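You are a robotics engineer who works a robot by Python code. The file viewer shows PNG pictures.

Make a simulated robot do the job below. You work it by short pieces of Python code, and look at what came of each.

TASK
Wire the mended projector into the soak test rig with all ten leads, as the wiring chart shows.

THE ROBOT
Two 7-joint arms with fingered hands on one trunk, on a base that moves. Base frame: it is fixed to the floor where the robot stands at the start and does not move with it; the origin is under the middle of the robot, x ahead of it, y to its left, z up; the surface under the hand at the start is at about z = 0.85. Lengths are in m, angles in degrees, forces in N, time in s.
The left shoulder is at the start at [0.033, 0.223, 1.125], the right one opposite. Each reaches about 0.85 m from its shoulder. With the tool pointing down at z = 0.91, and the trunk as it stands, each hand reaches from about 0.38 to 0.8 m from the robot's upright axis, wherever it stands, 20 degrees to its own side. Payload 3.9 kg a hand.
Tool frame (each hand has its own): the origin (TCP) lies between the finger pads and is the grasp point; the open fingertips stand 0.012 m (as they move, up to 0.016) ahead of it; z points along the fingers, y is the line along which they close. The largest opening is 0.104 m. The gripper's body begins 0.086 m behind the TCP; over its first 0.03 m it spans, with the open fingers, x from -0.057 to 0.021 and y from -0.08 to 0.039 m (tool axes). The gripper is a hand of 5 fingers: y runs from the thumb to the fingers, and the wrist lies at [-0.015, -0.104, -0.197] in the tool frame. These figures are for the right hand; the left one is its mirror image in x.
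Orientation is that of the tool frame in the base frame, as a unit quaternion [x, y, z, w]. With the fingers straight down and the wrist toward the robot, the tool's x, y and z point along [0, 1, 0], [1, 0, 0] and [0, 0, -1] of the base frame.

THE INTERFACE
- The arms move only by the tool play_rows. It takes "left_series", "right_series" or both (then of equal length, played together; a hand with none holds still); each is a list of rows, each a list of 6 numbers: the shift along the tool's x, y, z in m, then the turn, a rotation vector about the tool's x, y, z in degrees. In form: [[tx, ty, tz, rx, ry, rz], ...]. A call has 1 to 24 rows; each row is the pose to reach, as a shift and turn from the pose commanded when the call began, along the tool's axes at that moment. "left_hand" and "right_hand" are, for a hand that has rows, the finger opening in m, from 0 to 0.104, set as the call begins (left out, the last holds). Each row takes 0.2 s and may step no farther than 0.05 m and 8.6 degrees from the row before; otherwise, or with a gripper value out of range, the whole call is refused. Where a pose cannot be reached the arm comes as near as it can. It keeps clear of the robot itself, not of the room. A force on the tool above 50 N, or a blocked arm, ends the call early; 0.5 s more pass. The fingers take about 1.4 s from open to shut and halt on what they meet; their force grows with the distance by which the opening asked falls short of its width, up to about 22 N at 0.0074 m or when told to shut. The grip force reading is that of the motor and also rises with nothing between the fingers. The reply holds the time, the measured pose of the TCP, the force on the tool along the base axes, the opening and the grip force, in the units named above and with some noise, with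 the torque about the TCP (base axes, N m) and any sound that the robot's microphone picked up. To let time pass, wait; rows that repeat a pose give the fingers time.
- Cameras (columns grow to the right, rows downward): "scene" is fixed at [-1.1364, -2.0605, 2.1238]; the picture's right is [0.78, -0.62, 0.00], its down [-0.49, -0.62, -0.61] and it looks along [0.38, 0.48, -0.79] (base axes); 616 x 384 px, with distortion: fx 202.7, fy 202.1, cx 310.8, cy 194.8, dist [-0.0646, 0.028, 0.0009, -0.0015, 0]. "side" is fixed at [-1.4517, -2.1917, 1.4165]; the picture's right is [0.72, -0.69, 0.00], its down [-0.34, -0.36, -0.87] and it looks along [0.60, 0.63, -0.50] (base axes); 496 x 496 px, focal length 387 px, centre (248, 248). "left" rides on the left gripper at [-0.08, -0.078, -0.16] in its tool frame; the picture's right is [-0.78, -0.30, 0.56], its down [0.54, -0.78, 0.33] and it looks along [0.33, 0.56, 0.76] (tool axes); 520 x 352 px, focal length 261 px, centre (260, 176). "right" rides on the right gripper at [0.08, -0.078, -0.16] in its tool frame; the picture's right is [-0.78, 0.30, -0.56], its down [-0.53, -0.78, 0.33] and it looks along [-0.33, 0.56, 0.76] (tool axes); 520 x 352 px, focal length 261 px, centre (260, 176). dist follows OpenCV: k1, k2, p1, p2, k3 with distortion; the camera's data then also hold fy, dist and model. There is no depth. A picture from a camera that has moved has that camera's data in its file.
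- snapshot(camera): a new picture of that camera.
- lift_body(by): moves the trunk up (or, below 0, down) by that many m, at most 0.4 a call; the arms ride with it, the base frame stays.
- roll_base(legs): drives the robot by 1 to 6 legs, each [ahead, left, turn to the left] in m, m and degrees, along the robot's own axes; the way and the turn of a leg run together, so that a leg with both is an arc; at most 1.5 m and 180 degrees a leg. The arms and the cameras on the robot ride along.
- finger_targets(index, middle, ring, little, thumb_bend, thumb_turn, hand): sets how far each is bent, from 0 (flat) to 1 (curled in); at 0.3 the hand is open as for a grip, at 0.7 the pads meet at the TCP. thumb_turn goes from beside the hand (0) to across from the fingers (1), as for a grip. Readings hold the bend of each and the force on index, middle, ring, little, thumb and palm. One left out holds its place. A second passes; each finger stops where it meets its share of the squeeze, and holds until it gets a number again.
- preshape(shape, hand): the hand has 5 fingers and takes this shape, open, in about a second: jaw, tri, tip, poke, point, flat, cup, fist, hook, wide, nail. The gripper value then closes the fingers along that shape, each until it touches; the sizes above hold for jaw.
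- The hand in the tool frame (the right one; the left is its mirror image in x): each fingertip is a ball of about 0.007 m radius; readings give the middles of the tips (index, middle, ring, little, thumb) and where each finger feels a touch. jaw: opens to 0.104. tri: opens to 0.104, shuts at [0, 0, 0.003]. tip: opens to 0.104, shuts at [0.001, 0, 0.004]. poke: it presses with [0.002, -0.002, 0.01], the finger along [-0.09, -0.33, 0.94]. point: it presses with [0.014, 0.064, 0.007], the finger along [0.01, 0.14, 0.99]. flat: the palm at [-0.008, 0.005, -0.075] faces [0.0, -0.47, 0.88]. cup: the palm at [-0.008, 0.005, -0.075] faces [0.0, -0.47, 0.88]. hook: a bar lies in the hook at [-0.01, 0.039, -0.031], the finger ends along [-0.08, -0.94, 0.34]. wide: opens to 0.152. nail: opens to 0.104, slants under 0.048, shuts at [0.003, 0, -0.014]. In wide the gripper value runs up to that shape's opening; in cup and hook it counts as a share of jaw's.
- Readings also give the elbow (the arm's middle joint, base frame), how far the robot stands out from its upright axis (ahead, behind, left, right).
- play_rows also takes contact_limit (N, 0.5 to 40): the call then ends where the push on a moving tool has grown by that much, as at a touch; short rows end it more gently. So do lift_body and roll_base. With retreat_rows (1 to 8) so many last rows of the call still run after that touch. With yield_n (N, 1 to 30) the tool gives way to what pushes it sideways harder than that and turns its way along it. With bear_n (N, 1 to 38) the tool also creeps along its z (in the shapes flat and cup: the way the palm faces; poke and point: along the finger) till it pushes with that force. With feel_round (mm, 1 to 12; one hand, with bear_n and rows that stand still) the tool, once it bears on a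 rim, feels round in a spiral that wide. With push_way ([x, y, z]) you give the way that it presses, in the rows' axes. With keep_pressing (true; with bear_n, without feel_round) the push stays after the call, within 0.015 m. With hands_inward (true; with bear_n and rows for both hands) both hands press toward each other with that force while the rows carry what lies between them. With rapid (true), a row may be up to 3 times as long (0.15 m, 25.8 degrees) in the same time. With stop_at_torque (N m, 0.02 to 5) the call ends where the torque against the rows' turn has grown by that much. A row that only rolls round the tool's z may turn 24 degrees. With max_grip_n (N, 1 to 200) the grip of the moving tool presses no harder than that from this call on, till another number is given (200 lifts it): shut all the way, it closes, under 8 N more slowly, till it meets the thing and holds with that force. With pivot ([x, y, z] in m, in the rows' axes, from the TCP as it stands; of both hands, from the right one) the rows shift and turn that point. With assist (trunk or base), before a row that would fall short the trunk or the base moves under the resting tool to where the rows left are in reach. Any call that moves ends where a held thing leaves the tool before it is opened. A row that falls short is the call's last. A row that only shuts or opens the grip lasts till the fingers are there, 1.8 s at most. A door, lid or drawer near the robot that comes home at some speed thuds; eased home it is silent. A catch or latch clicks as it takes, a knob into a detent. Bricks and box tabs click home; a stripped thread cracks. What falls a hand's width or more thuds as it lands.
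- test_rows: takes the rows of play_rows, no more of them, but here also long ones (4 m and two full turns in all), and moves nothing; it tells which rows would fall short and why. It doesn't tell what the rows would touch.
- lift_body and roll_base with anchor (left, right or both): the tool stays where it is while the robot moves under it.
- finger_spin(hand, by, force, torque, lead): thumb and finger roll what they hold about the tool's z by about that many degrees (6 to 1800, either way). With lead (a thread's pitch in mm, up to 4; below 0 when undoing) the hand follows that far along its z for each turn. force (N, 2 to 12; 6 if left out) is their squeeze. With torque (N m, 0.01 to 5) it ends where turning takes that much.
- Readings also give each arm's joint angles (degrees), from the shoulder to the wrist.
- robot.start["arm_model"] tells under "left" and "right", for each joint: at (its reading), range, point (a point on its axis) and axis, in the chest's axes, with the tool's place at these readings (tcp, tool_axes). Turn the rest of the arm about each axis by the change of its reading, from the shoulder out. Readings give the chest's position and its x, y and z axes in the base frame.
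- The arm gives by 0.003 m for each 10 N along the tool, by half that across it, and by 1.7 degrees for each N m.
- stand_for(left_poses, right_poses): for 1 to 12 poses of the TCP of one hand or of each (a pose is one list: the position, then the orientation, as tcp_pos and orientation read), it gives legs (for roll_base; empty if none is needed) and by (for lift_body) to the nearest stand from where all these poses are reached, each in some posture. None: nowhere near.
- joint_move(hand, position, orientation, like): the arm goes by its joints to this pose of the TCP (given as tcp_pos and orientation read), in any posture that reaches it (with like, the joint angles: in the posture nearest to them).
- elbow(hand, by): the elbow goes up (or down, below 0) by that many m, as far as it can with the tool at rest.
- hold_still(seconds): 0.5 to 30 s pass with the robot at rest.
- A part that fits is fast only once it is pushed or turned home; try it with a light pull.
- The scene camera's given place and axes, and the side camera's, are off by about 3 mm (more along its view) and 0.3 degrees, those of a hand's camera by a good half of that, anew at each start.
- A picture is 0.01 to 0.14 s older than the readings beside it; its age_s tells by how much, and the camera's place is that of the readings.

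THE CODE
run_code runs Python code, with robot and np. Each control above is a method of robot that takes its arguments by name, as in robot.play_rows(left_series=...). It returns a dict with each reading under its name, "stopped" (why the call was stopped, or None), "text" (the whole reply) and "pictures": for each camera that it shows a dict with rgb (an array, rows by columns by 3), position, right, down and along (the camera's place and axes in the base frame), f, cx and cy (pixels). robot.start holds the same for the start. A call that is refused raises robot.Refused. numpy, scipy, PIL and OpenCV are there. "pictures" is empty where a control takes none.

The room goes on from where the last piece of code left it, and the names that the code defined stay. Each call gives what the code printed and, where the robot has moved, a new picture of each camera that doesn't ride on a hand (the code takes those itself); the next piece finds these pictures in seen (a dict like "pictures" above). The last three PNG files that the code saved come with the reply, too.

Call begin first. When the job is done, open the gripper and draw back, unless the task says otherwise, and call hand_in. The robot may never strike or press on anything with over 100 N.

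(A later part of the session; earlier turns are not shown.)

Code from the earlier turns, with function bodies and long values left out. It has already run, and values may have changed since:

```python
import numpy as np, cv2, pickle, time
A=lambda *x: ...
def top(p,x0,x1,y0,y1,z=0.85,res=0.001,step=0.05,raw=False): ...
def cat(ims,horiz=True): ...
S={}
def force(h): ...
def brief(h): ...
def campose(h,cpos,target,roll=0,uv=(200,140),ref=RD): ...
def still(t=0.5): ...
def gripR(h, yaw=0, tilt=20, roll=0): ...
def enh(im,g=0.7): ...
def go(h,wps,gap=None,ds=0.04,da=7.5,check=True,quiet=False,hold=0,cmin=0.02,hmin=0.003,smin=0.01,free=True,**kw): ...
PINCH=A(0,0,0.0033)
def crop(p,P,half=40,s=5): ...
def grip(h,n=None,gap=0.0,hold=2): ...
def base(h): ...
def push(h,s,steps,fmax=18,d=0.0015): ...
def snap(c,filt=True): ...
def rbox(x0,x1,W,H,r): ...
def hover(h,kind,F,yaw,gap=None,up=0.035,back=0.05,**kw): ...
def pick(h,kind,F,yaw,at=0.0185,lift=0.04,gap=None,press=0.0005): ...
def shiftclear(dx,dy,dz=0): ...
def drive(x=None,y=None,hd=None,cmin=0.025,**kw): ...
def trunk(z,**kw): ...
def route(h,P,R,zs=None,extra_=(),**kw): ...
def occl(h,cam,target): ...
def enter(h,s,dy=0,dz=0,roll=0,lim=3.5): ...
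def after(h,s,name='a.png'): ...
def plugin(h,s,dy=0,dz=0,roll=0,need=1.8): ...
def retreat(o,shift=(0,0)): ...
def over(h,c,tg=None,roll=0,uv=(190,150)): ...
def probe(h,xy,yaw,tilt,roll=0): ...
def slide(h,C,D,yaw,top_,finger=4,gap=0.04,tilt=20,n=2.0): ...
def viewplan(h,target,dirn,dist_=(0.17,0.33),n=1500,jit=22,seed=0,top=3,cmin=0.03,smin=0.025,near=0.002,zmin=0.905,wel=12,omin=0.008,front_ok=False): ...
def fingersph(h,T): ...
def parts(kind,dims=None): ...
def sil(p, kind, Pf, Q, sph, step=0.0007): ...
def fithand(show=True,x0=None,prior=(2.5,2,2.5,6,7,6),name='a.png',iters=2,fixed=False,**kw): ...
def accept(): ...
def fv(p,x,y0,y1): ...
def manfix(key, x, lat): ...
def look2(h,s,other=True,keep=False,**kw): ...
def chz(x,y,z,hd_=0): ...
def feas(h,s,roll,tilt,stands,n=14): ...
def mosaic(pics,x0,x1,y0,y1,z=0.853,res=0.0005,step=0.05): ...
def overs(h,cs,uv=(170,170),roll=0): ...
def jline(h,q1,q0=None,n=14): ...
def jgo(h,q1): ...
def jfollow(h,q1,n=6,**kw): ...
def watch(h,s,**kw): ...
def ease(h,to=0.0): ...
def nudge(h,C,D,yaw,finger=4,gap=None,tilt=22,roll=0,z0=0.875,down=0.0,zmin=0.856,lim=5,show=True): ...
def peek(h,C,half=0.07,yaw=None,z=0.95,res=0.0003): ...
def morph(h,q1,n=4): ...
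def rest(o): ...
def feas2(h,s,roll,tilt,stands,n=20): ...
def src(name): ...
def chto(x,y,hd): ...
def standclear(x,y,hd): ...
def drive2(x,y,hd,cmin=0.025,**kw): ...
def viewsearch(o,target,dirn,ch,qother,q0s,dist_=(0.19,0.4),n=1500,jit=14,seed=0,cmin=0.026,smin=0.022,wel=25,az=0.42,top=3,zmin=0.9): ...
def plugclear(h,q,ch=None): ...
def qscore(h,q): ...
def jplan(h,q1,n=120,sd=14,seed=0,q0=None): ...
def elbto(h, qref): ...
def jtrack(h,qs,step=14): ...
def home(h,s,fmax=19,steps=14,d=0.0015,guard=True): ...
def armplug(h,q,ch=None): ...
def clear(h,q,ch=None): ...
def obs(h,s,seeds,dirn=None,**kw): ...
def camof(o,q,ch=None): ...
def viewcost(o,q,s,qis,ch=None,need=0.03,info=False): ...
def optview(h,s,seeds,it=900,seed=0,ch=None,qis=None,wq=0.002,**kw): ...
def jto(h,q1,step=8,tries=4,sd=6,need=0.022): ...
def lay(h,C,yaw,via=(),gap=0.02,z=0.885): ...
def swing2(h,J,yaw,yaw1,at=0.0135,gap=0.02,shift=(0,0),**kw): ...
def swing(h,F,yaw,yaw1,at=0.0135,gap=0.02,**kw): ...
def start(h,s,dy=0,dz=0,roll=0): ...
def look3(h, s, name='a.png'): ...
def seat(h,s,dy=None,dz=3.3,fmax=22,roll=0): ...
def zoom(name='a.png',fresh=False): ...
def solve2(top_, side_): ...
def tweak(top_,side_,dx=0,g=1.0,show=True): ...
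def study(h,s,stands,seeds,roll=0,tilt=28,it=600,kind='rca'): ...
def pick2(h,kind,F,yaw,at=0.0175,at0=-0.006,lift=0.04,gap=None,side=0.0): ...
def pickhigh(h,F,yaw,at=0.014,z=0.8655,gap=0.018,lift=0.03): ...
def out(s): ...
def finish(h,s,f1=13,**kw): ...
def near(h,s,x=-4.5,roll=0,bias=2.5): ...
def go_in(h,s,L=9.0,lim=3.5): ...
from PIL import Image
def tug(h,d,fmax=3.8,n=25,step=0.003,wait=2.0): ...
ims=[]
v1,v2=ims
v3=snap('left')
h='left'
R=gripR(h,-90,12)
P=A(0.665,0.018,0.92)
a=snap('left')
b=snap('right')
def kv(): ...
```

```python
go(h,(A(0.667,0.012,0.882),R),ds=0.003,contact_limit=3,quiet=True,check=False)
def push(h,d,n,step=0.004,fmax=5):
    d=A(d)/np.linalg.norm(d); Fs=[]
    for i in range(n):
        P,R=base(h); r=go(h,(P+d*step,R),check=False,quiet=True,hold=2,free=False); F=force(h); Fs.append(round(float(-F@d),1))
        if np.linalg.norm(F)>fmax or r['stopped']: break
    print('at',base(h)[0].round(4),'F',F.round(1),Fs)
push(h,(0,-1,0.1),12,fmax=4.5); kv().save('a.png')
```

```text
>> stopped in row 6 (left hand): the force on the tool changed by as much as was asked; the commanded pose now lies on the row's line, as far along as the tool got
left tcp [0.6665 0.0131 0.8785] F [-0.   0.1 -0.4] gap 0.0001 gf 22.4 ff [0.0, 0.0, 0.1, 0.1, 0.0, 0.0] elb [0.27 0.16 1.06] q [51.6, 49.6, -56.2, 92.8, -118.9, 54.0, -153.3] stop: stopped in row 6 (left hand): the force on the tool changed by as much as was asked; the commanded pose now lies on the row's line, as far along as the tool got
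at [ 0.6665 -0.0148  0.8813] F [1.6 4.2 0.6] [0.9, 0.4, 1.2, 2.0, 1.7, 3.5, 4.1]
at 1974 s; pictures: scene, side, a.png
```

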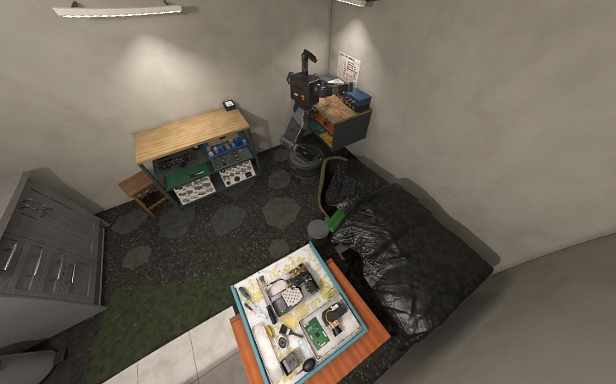

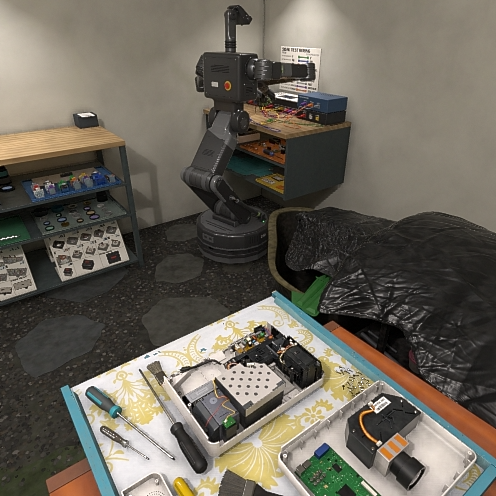

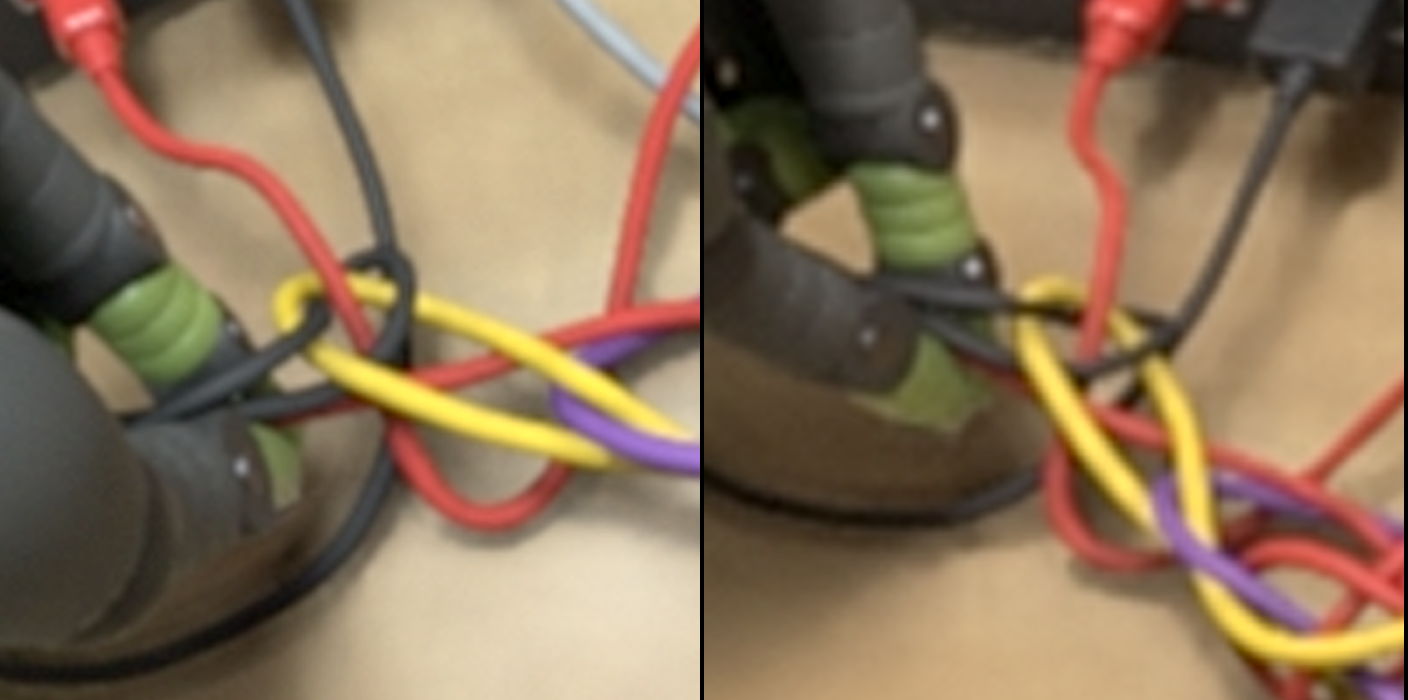

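```python
P,R=base(h)
go(h,(A(P[0],P[1],0.872),R),gap=0.009,ds=0.003,check=False,hold=2); still(); print(force(h).round(1)); im1=kv(); im1.save('a.png')
```

```text
left tcp [ 0.6663 -0.0145  0.8718] F [ 1.   0.5 -0.1] gap 0.0112 gf 0.1 ff [0.0, 0.0, 0.1, 0.0, 0.0, 0.1] elb [0.28 0.15 1.05] q [51.1, 47.4, -57.3, 95.1, -123.4, 54.9, -148.3] stop: None
[ 0.2  1.3 -0.6]
at 1976 s; pictures: scene, side, a.png
```

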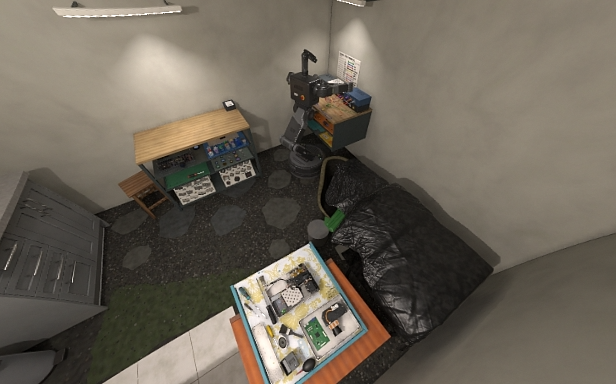

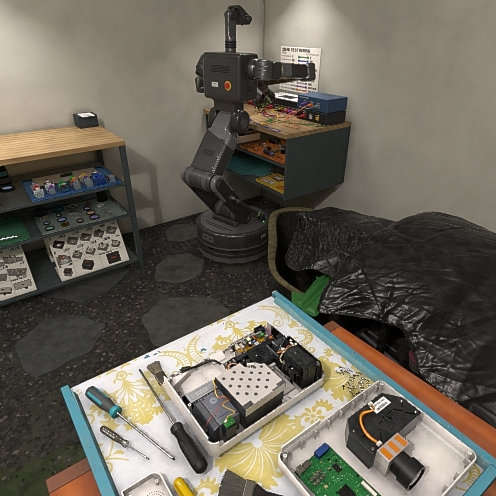

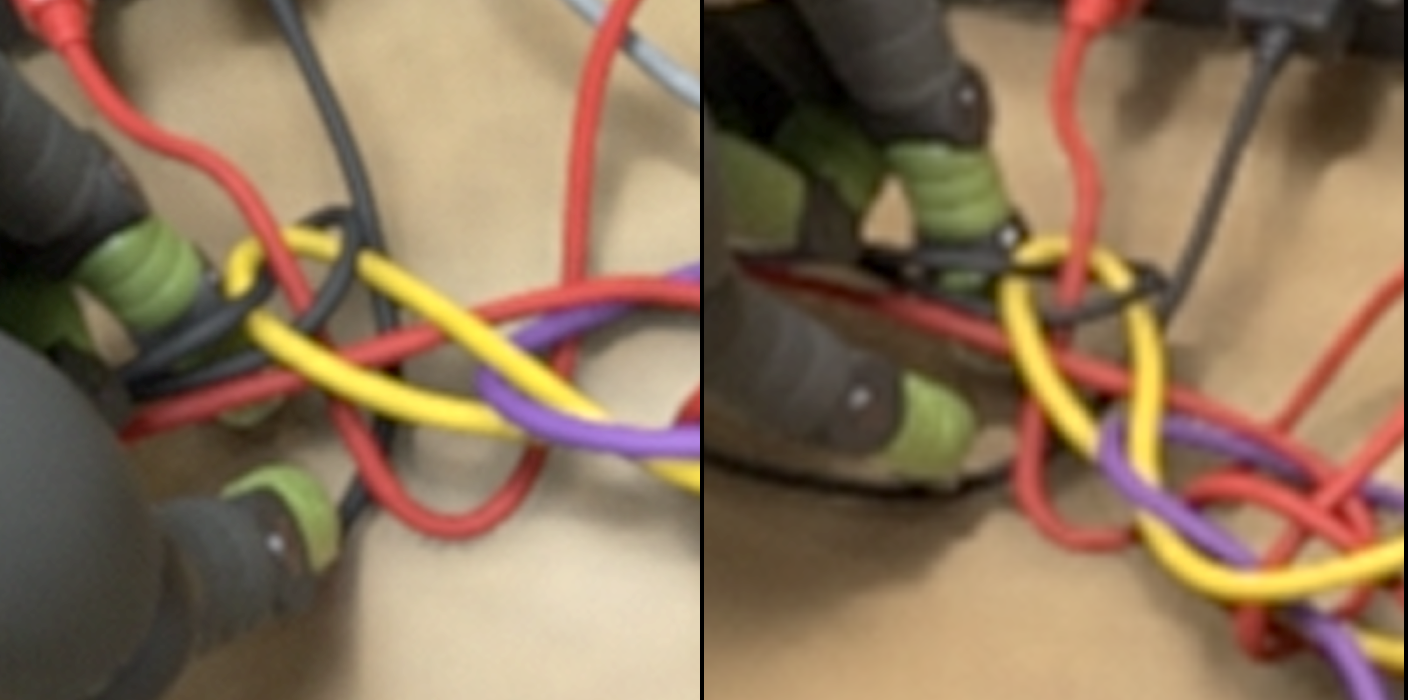

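```python
go(h,(None,None),gap=0.005,check=False,hold=1,quiet=True)
push(h,(0.12,-1,0.05),7,fmax=4.5); kv().save('a.png')
```

```text
>> stopped in row 3 (left hand): the held thing left the tool; the commanded pose is now the measured one
left tcp [ 0.6668 -0.0195  0.8725] F [-0.2  1.   0. ] gap 0.0052 gf 0.0 ff [0.0, 0.0, 0.0, 0.0, 0.0, 0.1] elb [0.28 0.15 1.06] q [51.2, 46.9, -57.5, 95.4, -124.0, 55.2, -147.6] stop: stopped in row 3 (left hand): the held thing left the tool; the commanded pose is now the measured one
at [ 0.6668 -0.0195  0.8725] F [-0.2  1.   0. ] [1.0]
at 1979 s; pictures: scene, side, a.png
```

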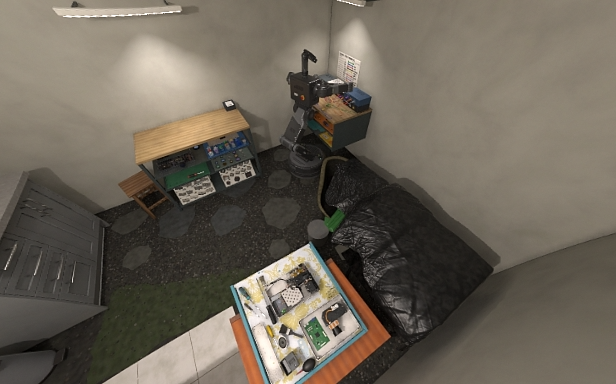

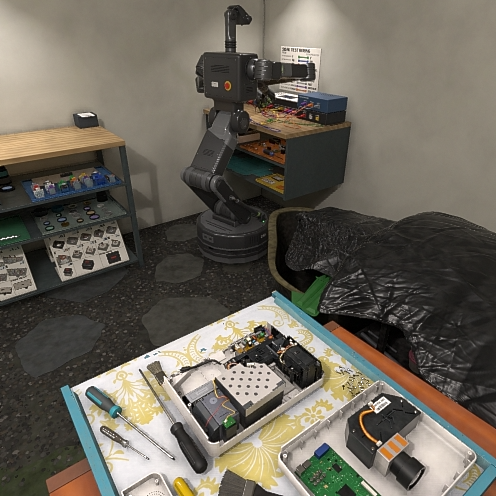

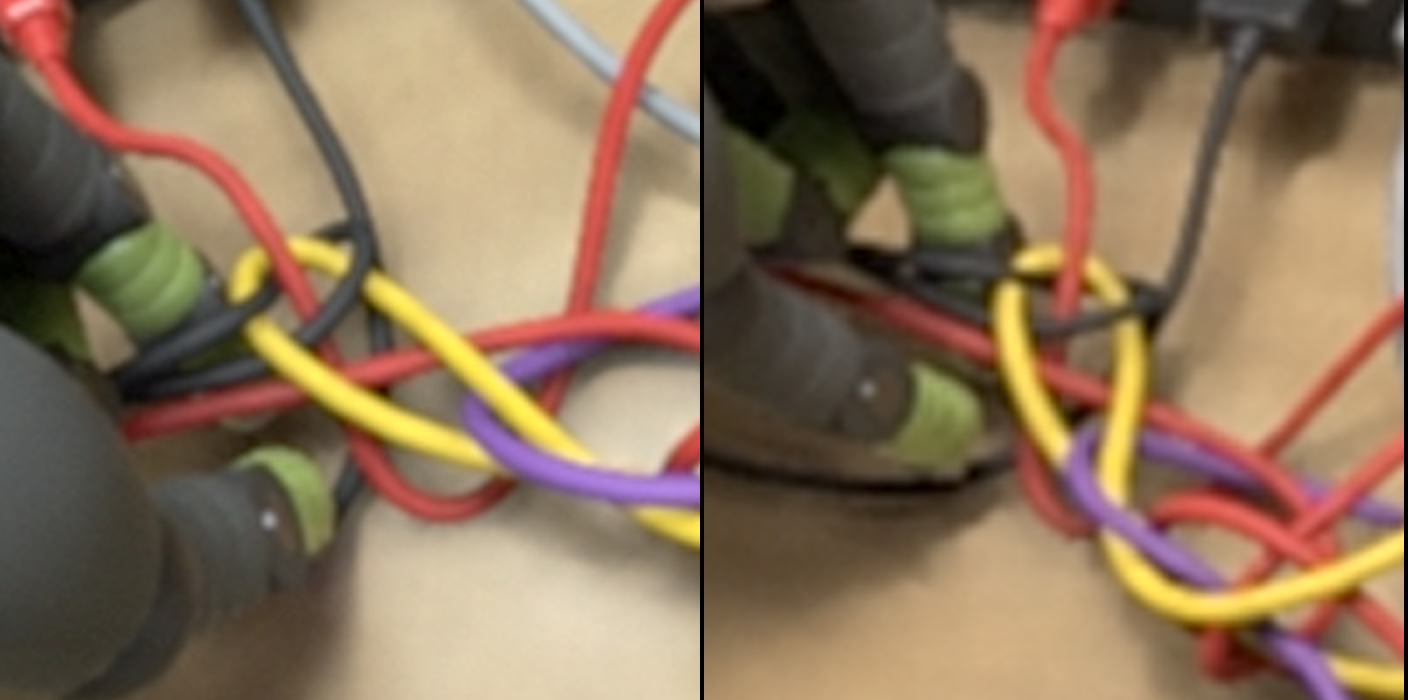

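```python
push(h,(0.12,-1,0.05),7,fmax=4.5); kv().save('a.png')
```

```text
at [ 0.6695 -0.0396  0.8736] F [ 1.6  5.9 -0.9] [2.1, 2.9, 3.9, 2.9, 5.7]
at 1983 s; pictures: scene, side, a.png
```

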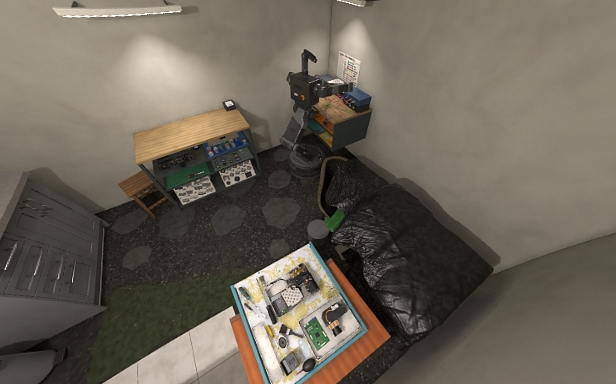

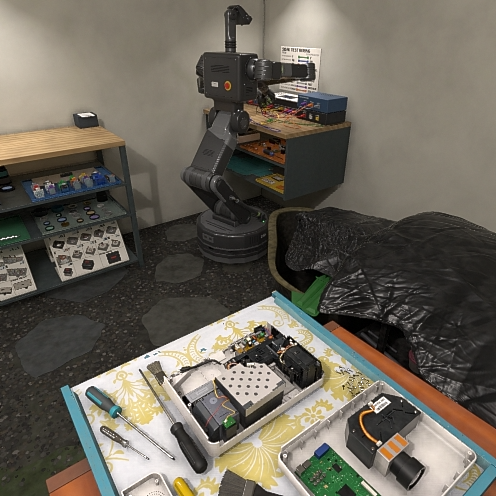

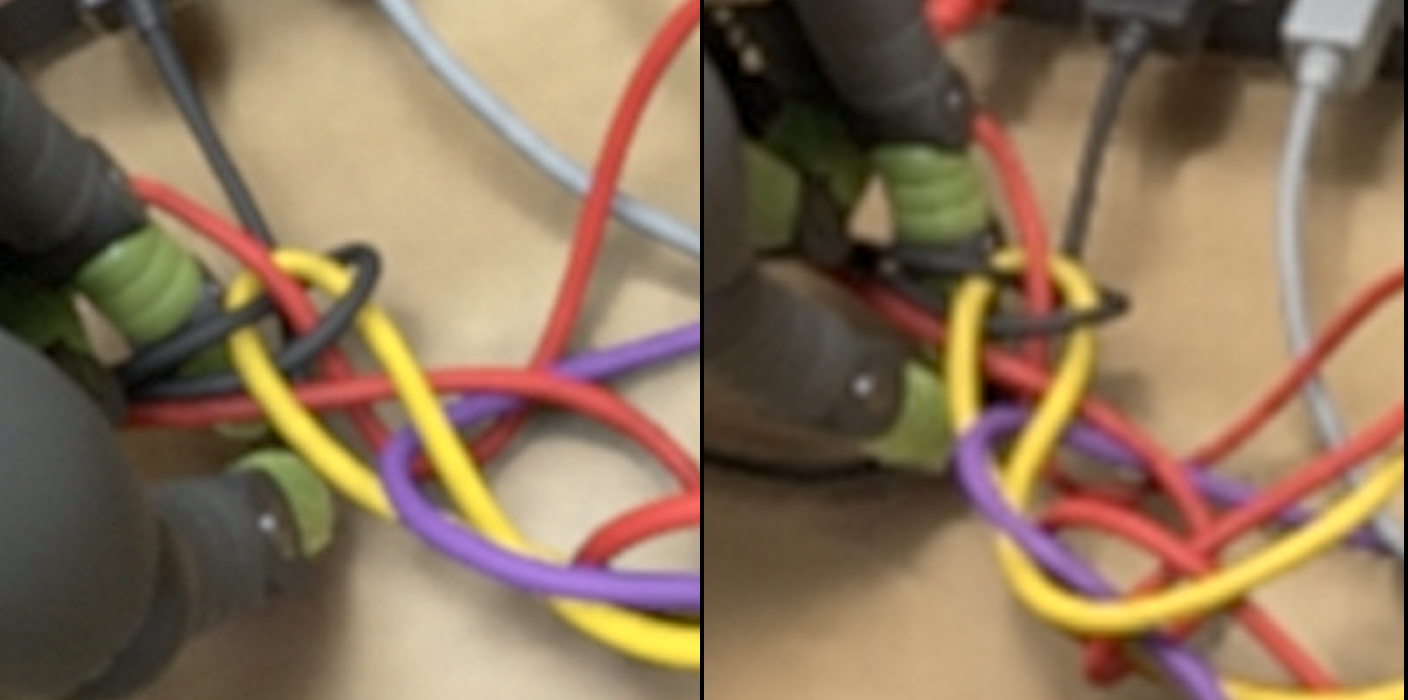

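```python
still(); brief('left'); b=snap('right')
Image.fromarray(b['rgb']).resize((1300,880),Image.BICUBIC).save('a.png')
print(S.get('left_touch'))
```

```text
left tcp [ 0.6693 -0.0371  0.8725] F [0.8 5.2 0.5] gap 0.0055 gf 0.0 ff [0.0, 0.0, 0.1, 0.1, 0.0, 0.0] elb [0.29 0.15 1.05] q [51.6, 45.1, -58.0, 96.4, -126.5, 56.8, -144.6] stop: None
[None, None, None, None, [0.0023, -0.0267, -0.0007]]
at 1984 s; pictures: scene, side, a.png
```

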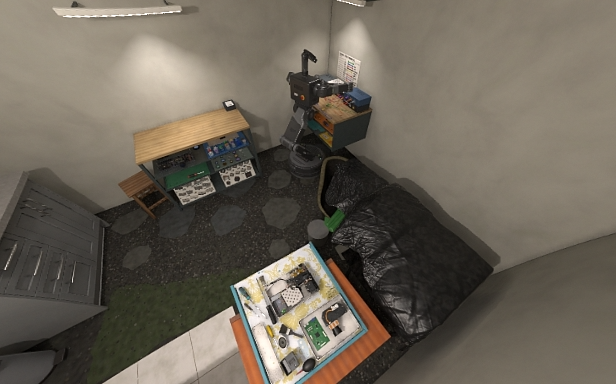

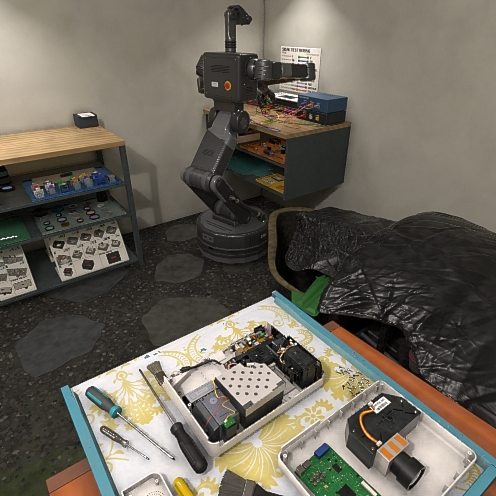

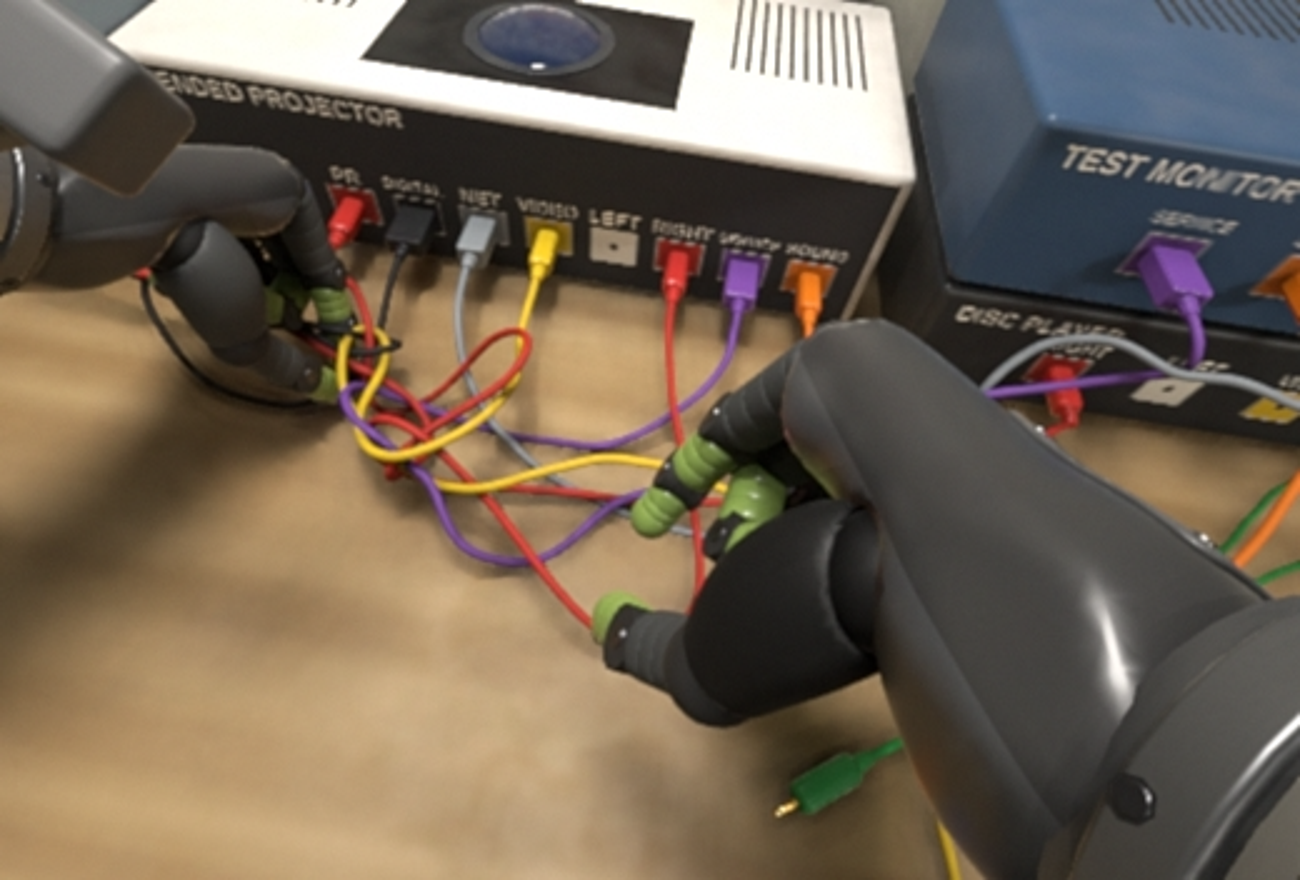

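```python
P,R=base(h)
go(h,(P+A(0,0.018,0),R),ds=0.003,check=False,quiet=True); print(force(h).round(1))
go(h,(P+A(0.006,0.035,0),R),gap=0.035,ds=0.003,check=False,quiet=True,hold=2); print(force(h).round(1))
go(h,(P+A(0.006,0.045,0.05),R),ds=0.004,check=False,contact_limit=3); still()
v4=snap('left'); v5=snap('right')
P,R=campose('left',(0.72,0.0,1.11),(0.675,-0.01,0.87),roll=-30,uv=(170,150)); print(P.round(3))
go('left',(P,R)); still(); v6=snap('left')
cat([enh(top(b,0.635,0.715,-0.07,0.02,z=0.878,res=0.00016,step=0.01),0.8) for b in (v4,v5,v6)]).save('a.png')
print([b['position'].round(3) for b in (v4,v5,v6)])
```

```text
[ 0.6  0.4 -1.2]
[-3.8 -1.   1.5]
left tcp [0.6755 0.0062 0.9237] F [ 0.4 -0.5 -0.4] gap 0.0376 gf 0.0 ff [0.0, 0.0, 0.0, 0.0, 0.1, 0.0] elb [0.29 0.16 1.08] q [56.9, 48.8, -55.7, 94.1, -117.0, 59.7, -151.8] stop: None
[0.638 0.055 0.942]
left tcp [0.6368 0.0549 0.942 ] F [0.4 0.1 0.3] gap 0.0376 gf 0.0 ff [0.0, 0.1, 0.0, 0.0, 0.0, 0.1] elb [0.38 0.12 1.13] q [74.7, 34.3, -64.2, 62.8, -109.7, 102.2, -140.6] stop: None
[array([ 0.598, -0.039,  1.095]), array([ 0.481, -0.197,  1.129]), array([ 0.719, -0.   ,  1.109])]
at 1994 s; pictures: scene, side, a.png
```

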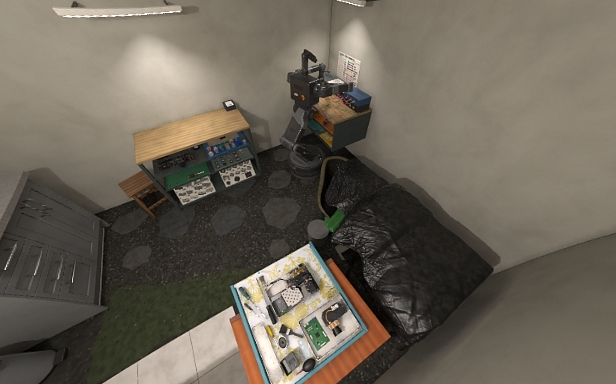

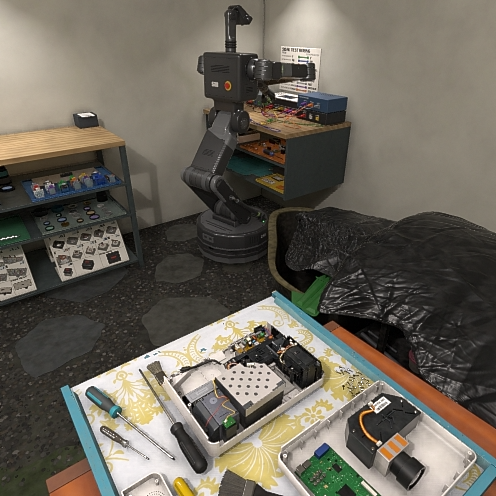

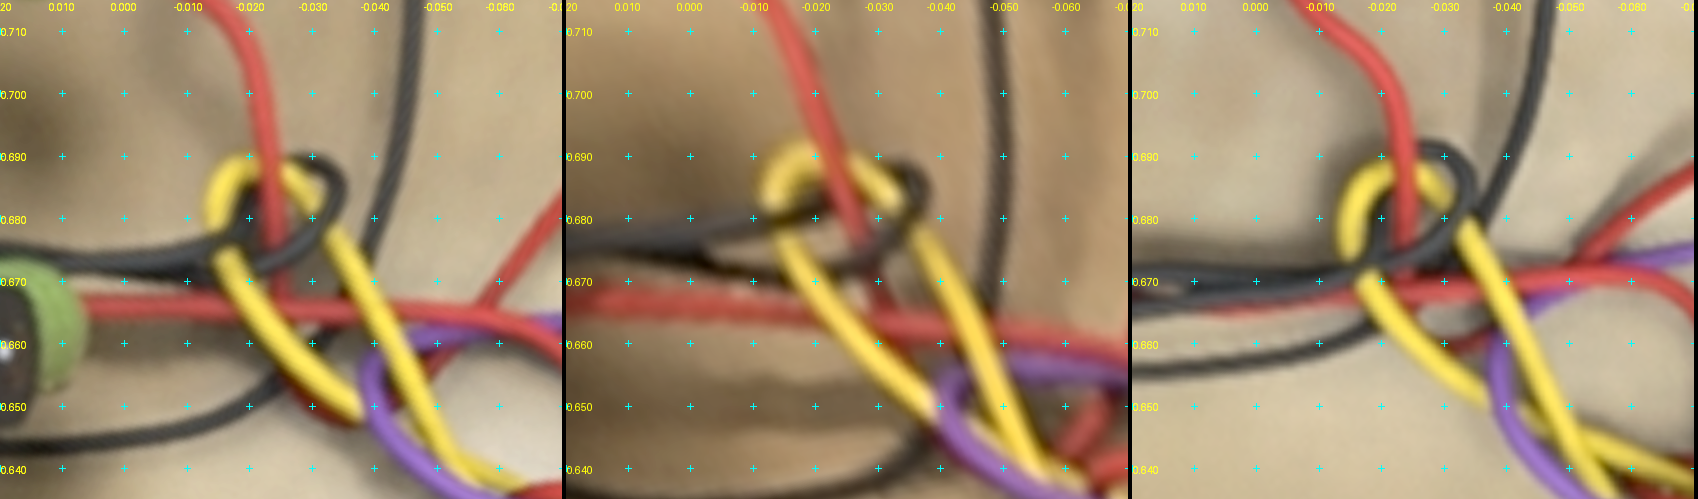

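```python
VV=[]
for c,t in [((0.74,0.12,1.13),(0.69,0.13,0.87)),((0.55,0.10,1.10),(0.69,0.13,0.87))]:
    P,R=campose('left',c,t,roll=-30,uv=(170,150)); print(P.round(3)); go('left',(P,R),quiet=True); still(); VV.append(snap('left'))
cat([enh(top(b,0.63,0.77,0.04,0.26,z=0.865,res=0.0003,step=0.02),0.8) for b in VV]).save('a.png')
WW=[]
for c,t in [((0.70,-0.20,1.14),(0.65,-0.18,0.87)),((0.52,-0.18,1.11),(0.65,-0.18,0.87))]:
    P,R=campose('right',c,t,roll=0,uv=(170,150)); print(P.round(3)); go('right',(P,R),quiet=True); still(); WW.append(snap('right'))
cat([enh(top(b,0.57,0.72,-0.27,-0.03,z=0.87,res=0.0003,step=0.02),0.8) for b in WW]).save('b.png')
```

```text
[0.656 0.188 0.967]
[0.595 0.181 0.928]
[ 0.656 -0.266  0.962]
NOT MOVED: clearance arm 0.023 hand 0.002 self 0.247 [  94.   23.  -98.   80.  -82.   80. -110.]
Traceback (most recent call last):
  File "code306", line 8, in <module>
    P,R=campose('right',c,t,roll=0,uv=(170,150)); print(P.round(3)); go('right',(P,R),quiet=True); still(); WW.append(snap('right'))
                                                                     ~~^^^^^^^^^^^^^^^^^^^^^^^^^^
RuntimeError: clearance
at 1998 s; pictures: scene, side, a.png
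```

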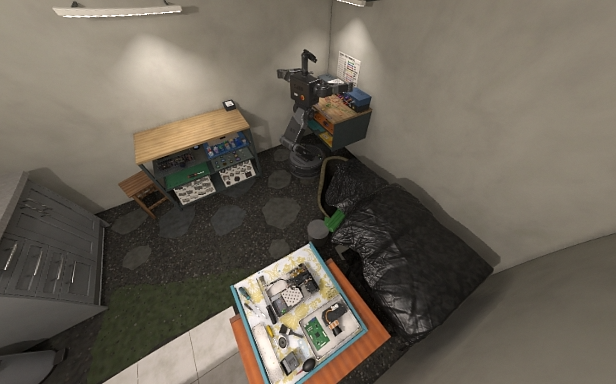

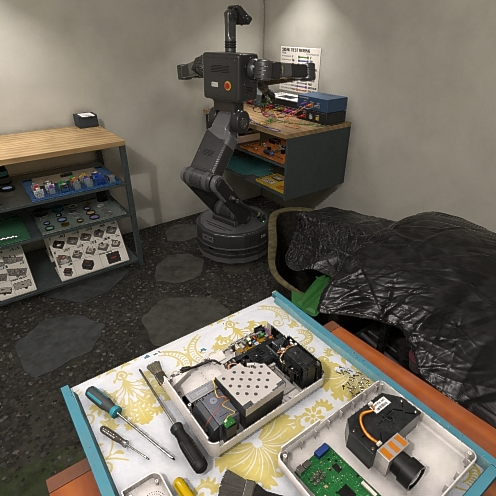

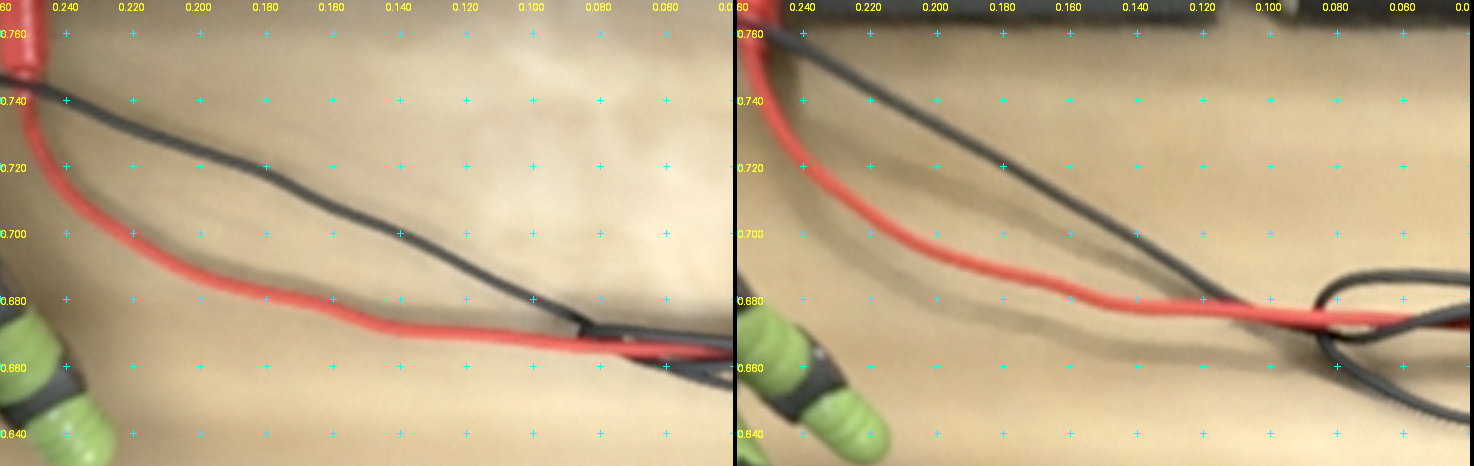

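```python
WW=[]
for c,t in [((0.67,-0.16,1.15),(0.65,-0.16,0.87)),((0.51,-0.17,1.11),(0.65,-0.18,0.87))]:
    P,R=campose('right',c,t,roll=0,uv=(170,150)); print(P.round(3)); go('right',(P,R),quiet=True); still(); WW.append(snap('right'))
cat([enh(top(b,0.57,0.72,-0.27,-0.03,z=0.87,res=0.0003,step=0.02),0.8) for b in WW]).save('b.png')
```

```text
[ 0.644 -0.239  0.973]
[ 0.587 -0.255  0.952]
at 2002 s; pictures: scene, side, b.png
```

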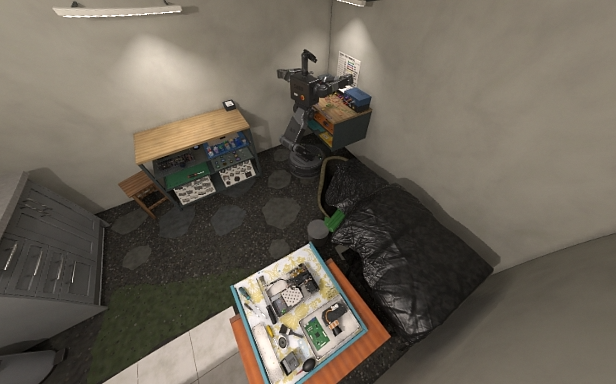

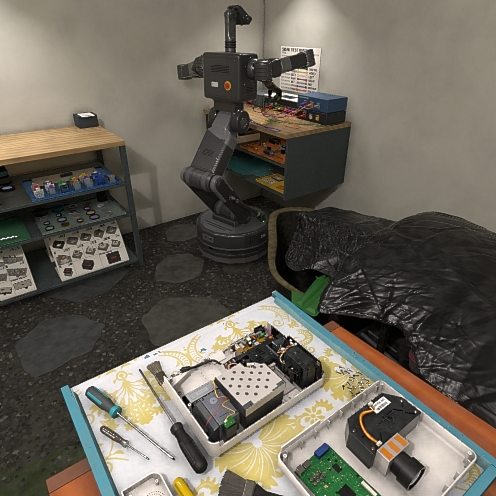

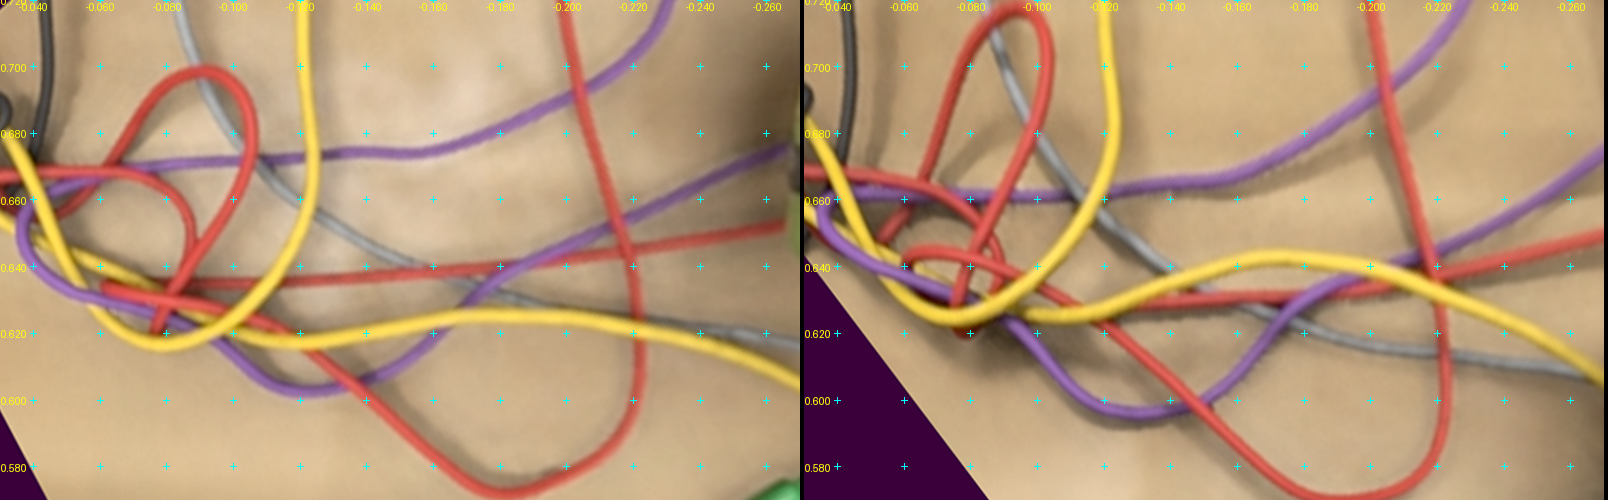

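```python
def astride(h,C,yaw,tilt=15,gap=0.018,up=0.035,roll=0):
    R=gripR(h,yaw,tilt,roll); P=A(C)-R@PINCH
    go(h,(P+A(0,0,up),R),gap=gap,quiet=True); go(h,(P,R),ds=0.004,contact_limit=3); still()
    p=snap(h); return enh(crop(p,A(C),50,5),0.8)
i1=astride('left',(0.708,0.16,0.867),-105,12)
i2=astride('right',(0.6295,-0.185,0.893),88,15)
cat([i1,i2]).save('a.png')
```

```text
NOT MOVED: left hand would fall short: row 4, 5, 6 (row 4: joint 7 at its end (1 is at the shoulder); short by 0.017 m and 6.0 degrees; another posture of the arm reaches the last pose; with assist the robot looks for a place from which the rows are in reach)
Traceback (most recent call last):
  File "code308", line 6, in <module>
    i1=astride('left',(0.708,0.16,0.867),-105,12)
  File "code308", line 4, in astride
    go(h,(P+A(0,0,up),R),gap=gap,quiet=True); go(h,(P,R),ds=0.004,contact_limit=3); still()
    ~~^^^^^^^^^^^^^^^^^^^^^^^^^^^^^^^^^^^^^^
RuntimeError: unreachable
at 2002 s; pictures: scene, side
```

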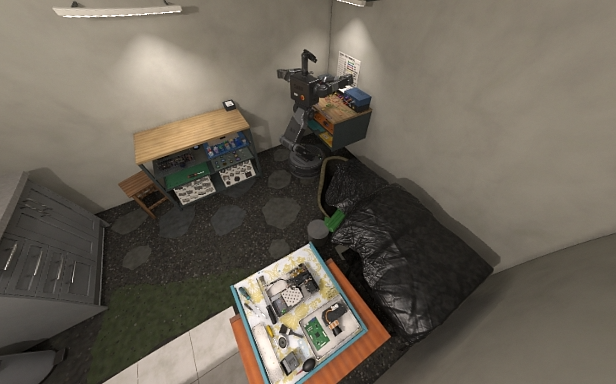

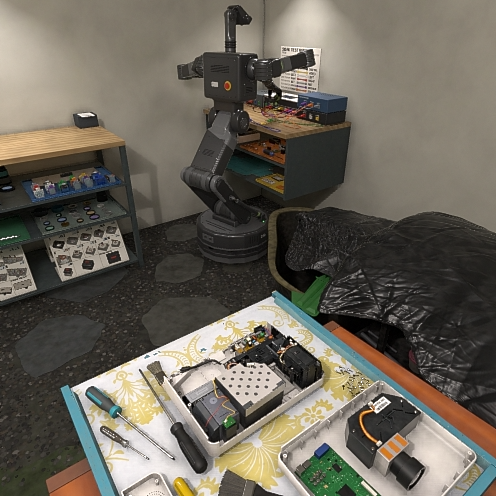

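```python
i1=astride('left',(0.708,0.16,0.867),-85,8,gap=0.02)
i2=astride('right',(0.6295,-0.185,0.893),88,15)
cat([i1,i2]).save('a.png')
```

```text
NOT MOVED: left hand would fall short: row 4 (row 4: joint 7 at its end (1 is at the shoulder); short by 0.005 m and 1.0 degrees; another posture of the arm reaches the last pose; with assist the robot looks for a place from which the rows are in reach)
Traceback (most recent call last):
  File "code309", line 2, in <module>
    i1=astride('left',(0.708,0.16,0.867),-85,8,gap=0.02)
  File "code308", line 4, in astride
    go(h,(P+A(0,0,up),R),gap=gap,quiet=True); go(h,(P,R),ds=0.004,contact_limit=3); still()
    ~~^^^^^^^^^^^^^^^^^^^^^^^^^^^^^^^^^^^^^^
RuntimeError: unreachable
at 2002 s; pictures: scene, side
```

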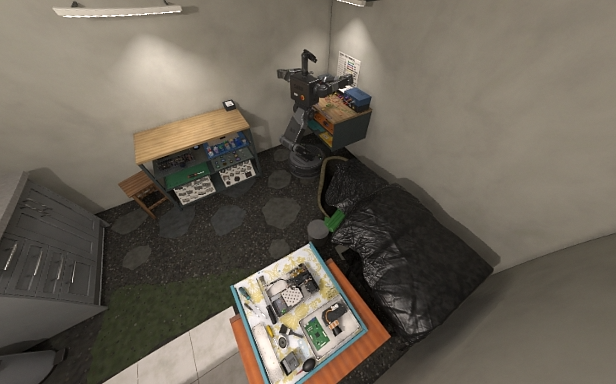

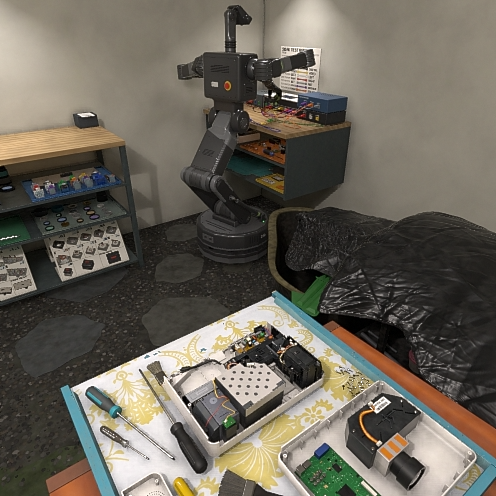

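```python
i1=astride('left',(0.704,0.15,0.866),-75,14,gap=0.022)
i2=astride('right',(0.6295,-0.185,0.893),88,15)
cat([i1,i2]).save('a.png')
```

```text
left tcp [0.703  0.1503 0.8689] F [-0.8 -0.  -0.5] gap 0.0219 gf 0.0 ff [0.1, 0.0, 0.0, 0.0, 0.0, 0.0] elb [0.28 0.17 1.08] q [57.5, 50.0, -58.5, 69.6, -109.1, 47.2, -161.1] stop: None
right tcp [ 0.6297 -0.1858  0.8949] F [-0.3  0.4  0. ] gap 0.0196 gf 0.1 ff [0.0, 0.0, 0.0, 0.1, 0.0, 0.0] elb [ 0.59 -0.53  1.18] q [89.2, 13.9, -109.2, 106.1, -138.8, 76.7, -53.3] stop: None
at 2010 s; pictures: scene, side, a.png
```

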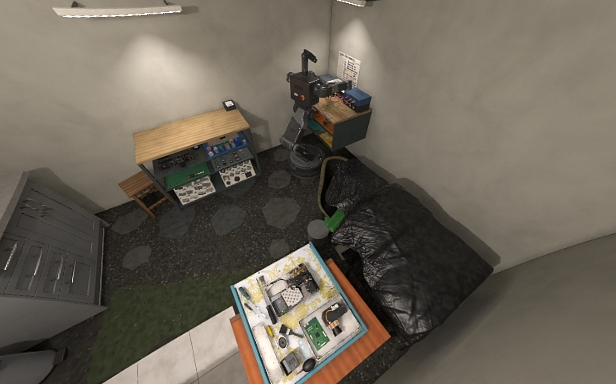

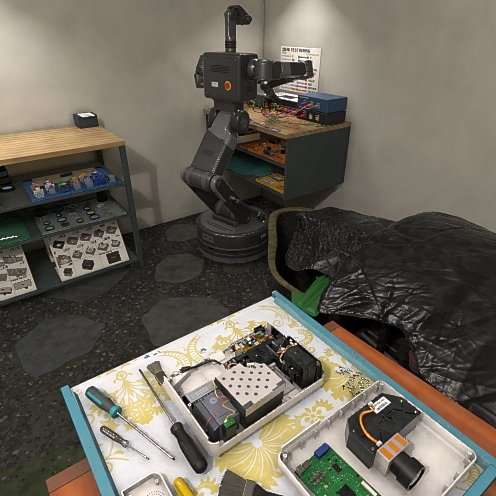

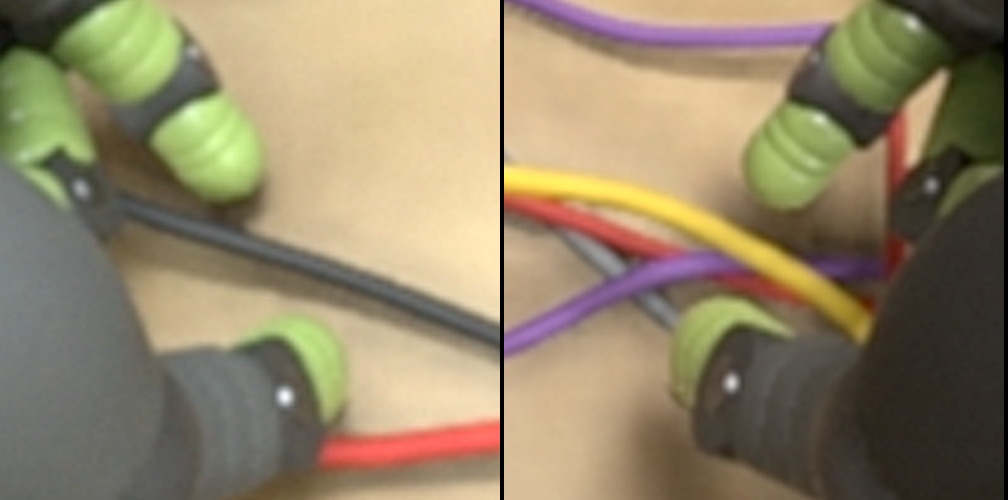

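```python
grip('left',22,gap=0.0); grip('right',22,gap=0.0); still()
def pv():
    return cat([enh(crop(snap(k),base(k)[0]+base(k)[1]@PINCH,50,5),0.8) for k in ('left','right')])
pv().save('a.png')
```

```text
left tcp [0.7029 0.1507 0.8692] F [-0.4  0.   1.1] gap 0.0002 gf 21.7 ff [0.1, 0.0, 0.1, 0.0, 0.1, 0.0] elb [0.28 0.16 1.08] q [57.5, 50.0, -58.5, 69.6, -109.1, 47.2, -161.1] stop: None
right tcp [ 0.6296 -0.1856  0.8949] F [0.  0.  0.6] gap 0.0 gf 22.1 ff [0.0, 0.1, 0.1, 0.0, 0.0, 0.1] elb [ 0.59 -0.53  1.18] q [89.2, 13.8, -109.2, 106.1, -138.8, 76.7, -53.3] stop: None
at 2014 s; pictures: scene, side, a.png
```

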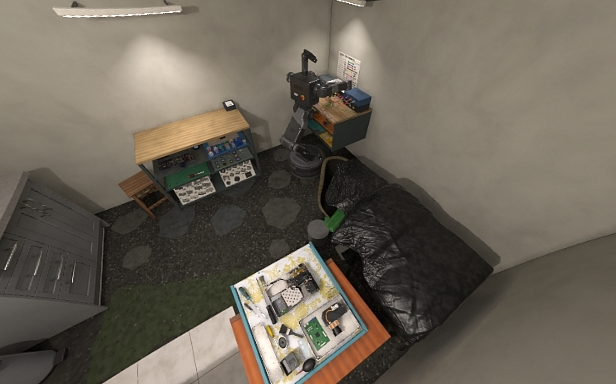

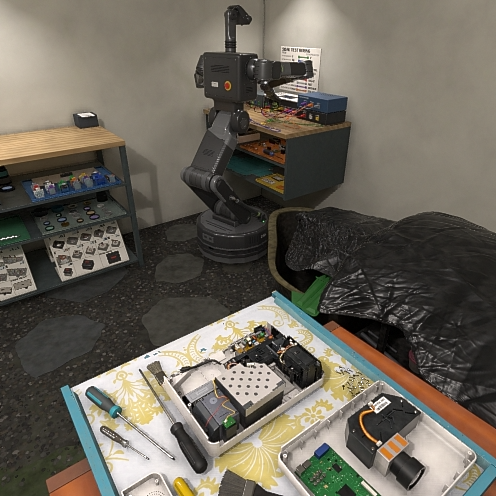

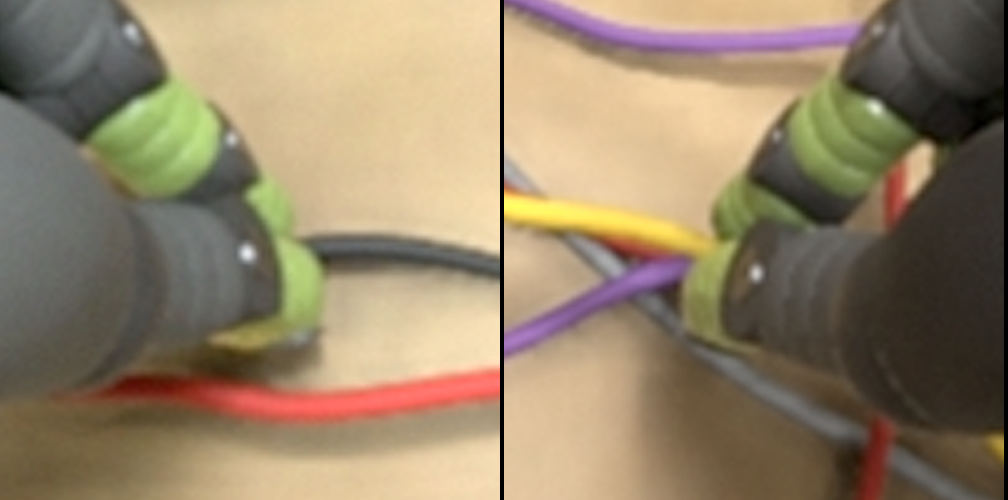

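```python
def lk(c=A(0.675,-0.04,0.88)):
    return cat([enh(top(snap(k),0.60,0.76,-0.15,0.10,z=0.88,res=0.00035,step=0.02),0.8) for k in ('left','right')])
push('right',(-0.1,-1,0),30,step=0.004,fmax=7); print(force('left').round(1)); lk().save('a.png')
```

```text
at [ 0.6214 -0.2696  0.8959] F [2.1 8.1 0.7] [0.3, -0.2, -0.0, 1.1, 1.6, 1.4, 1.3, 2.5, 3.4, 2.9, 5.5, 4.2, 5.0, 4.6, 5.1, 5.6, 6.6, 6.3, 6.4, 5.5, 8.3]
[-0.7 -5.3  0.2]
at 2030 s; pictures: scene, side, a.png
```

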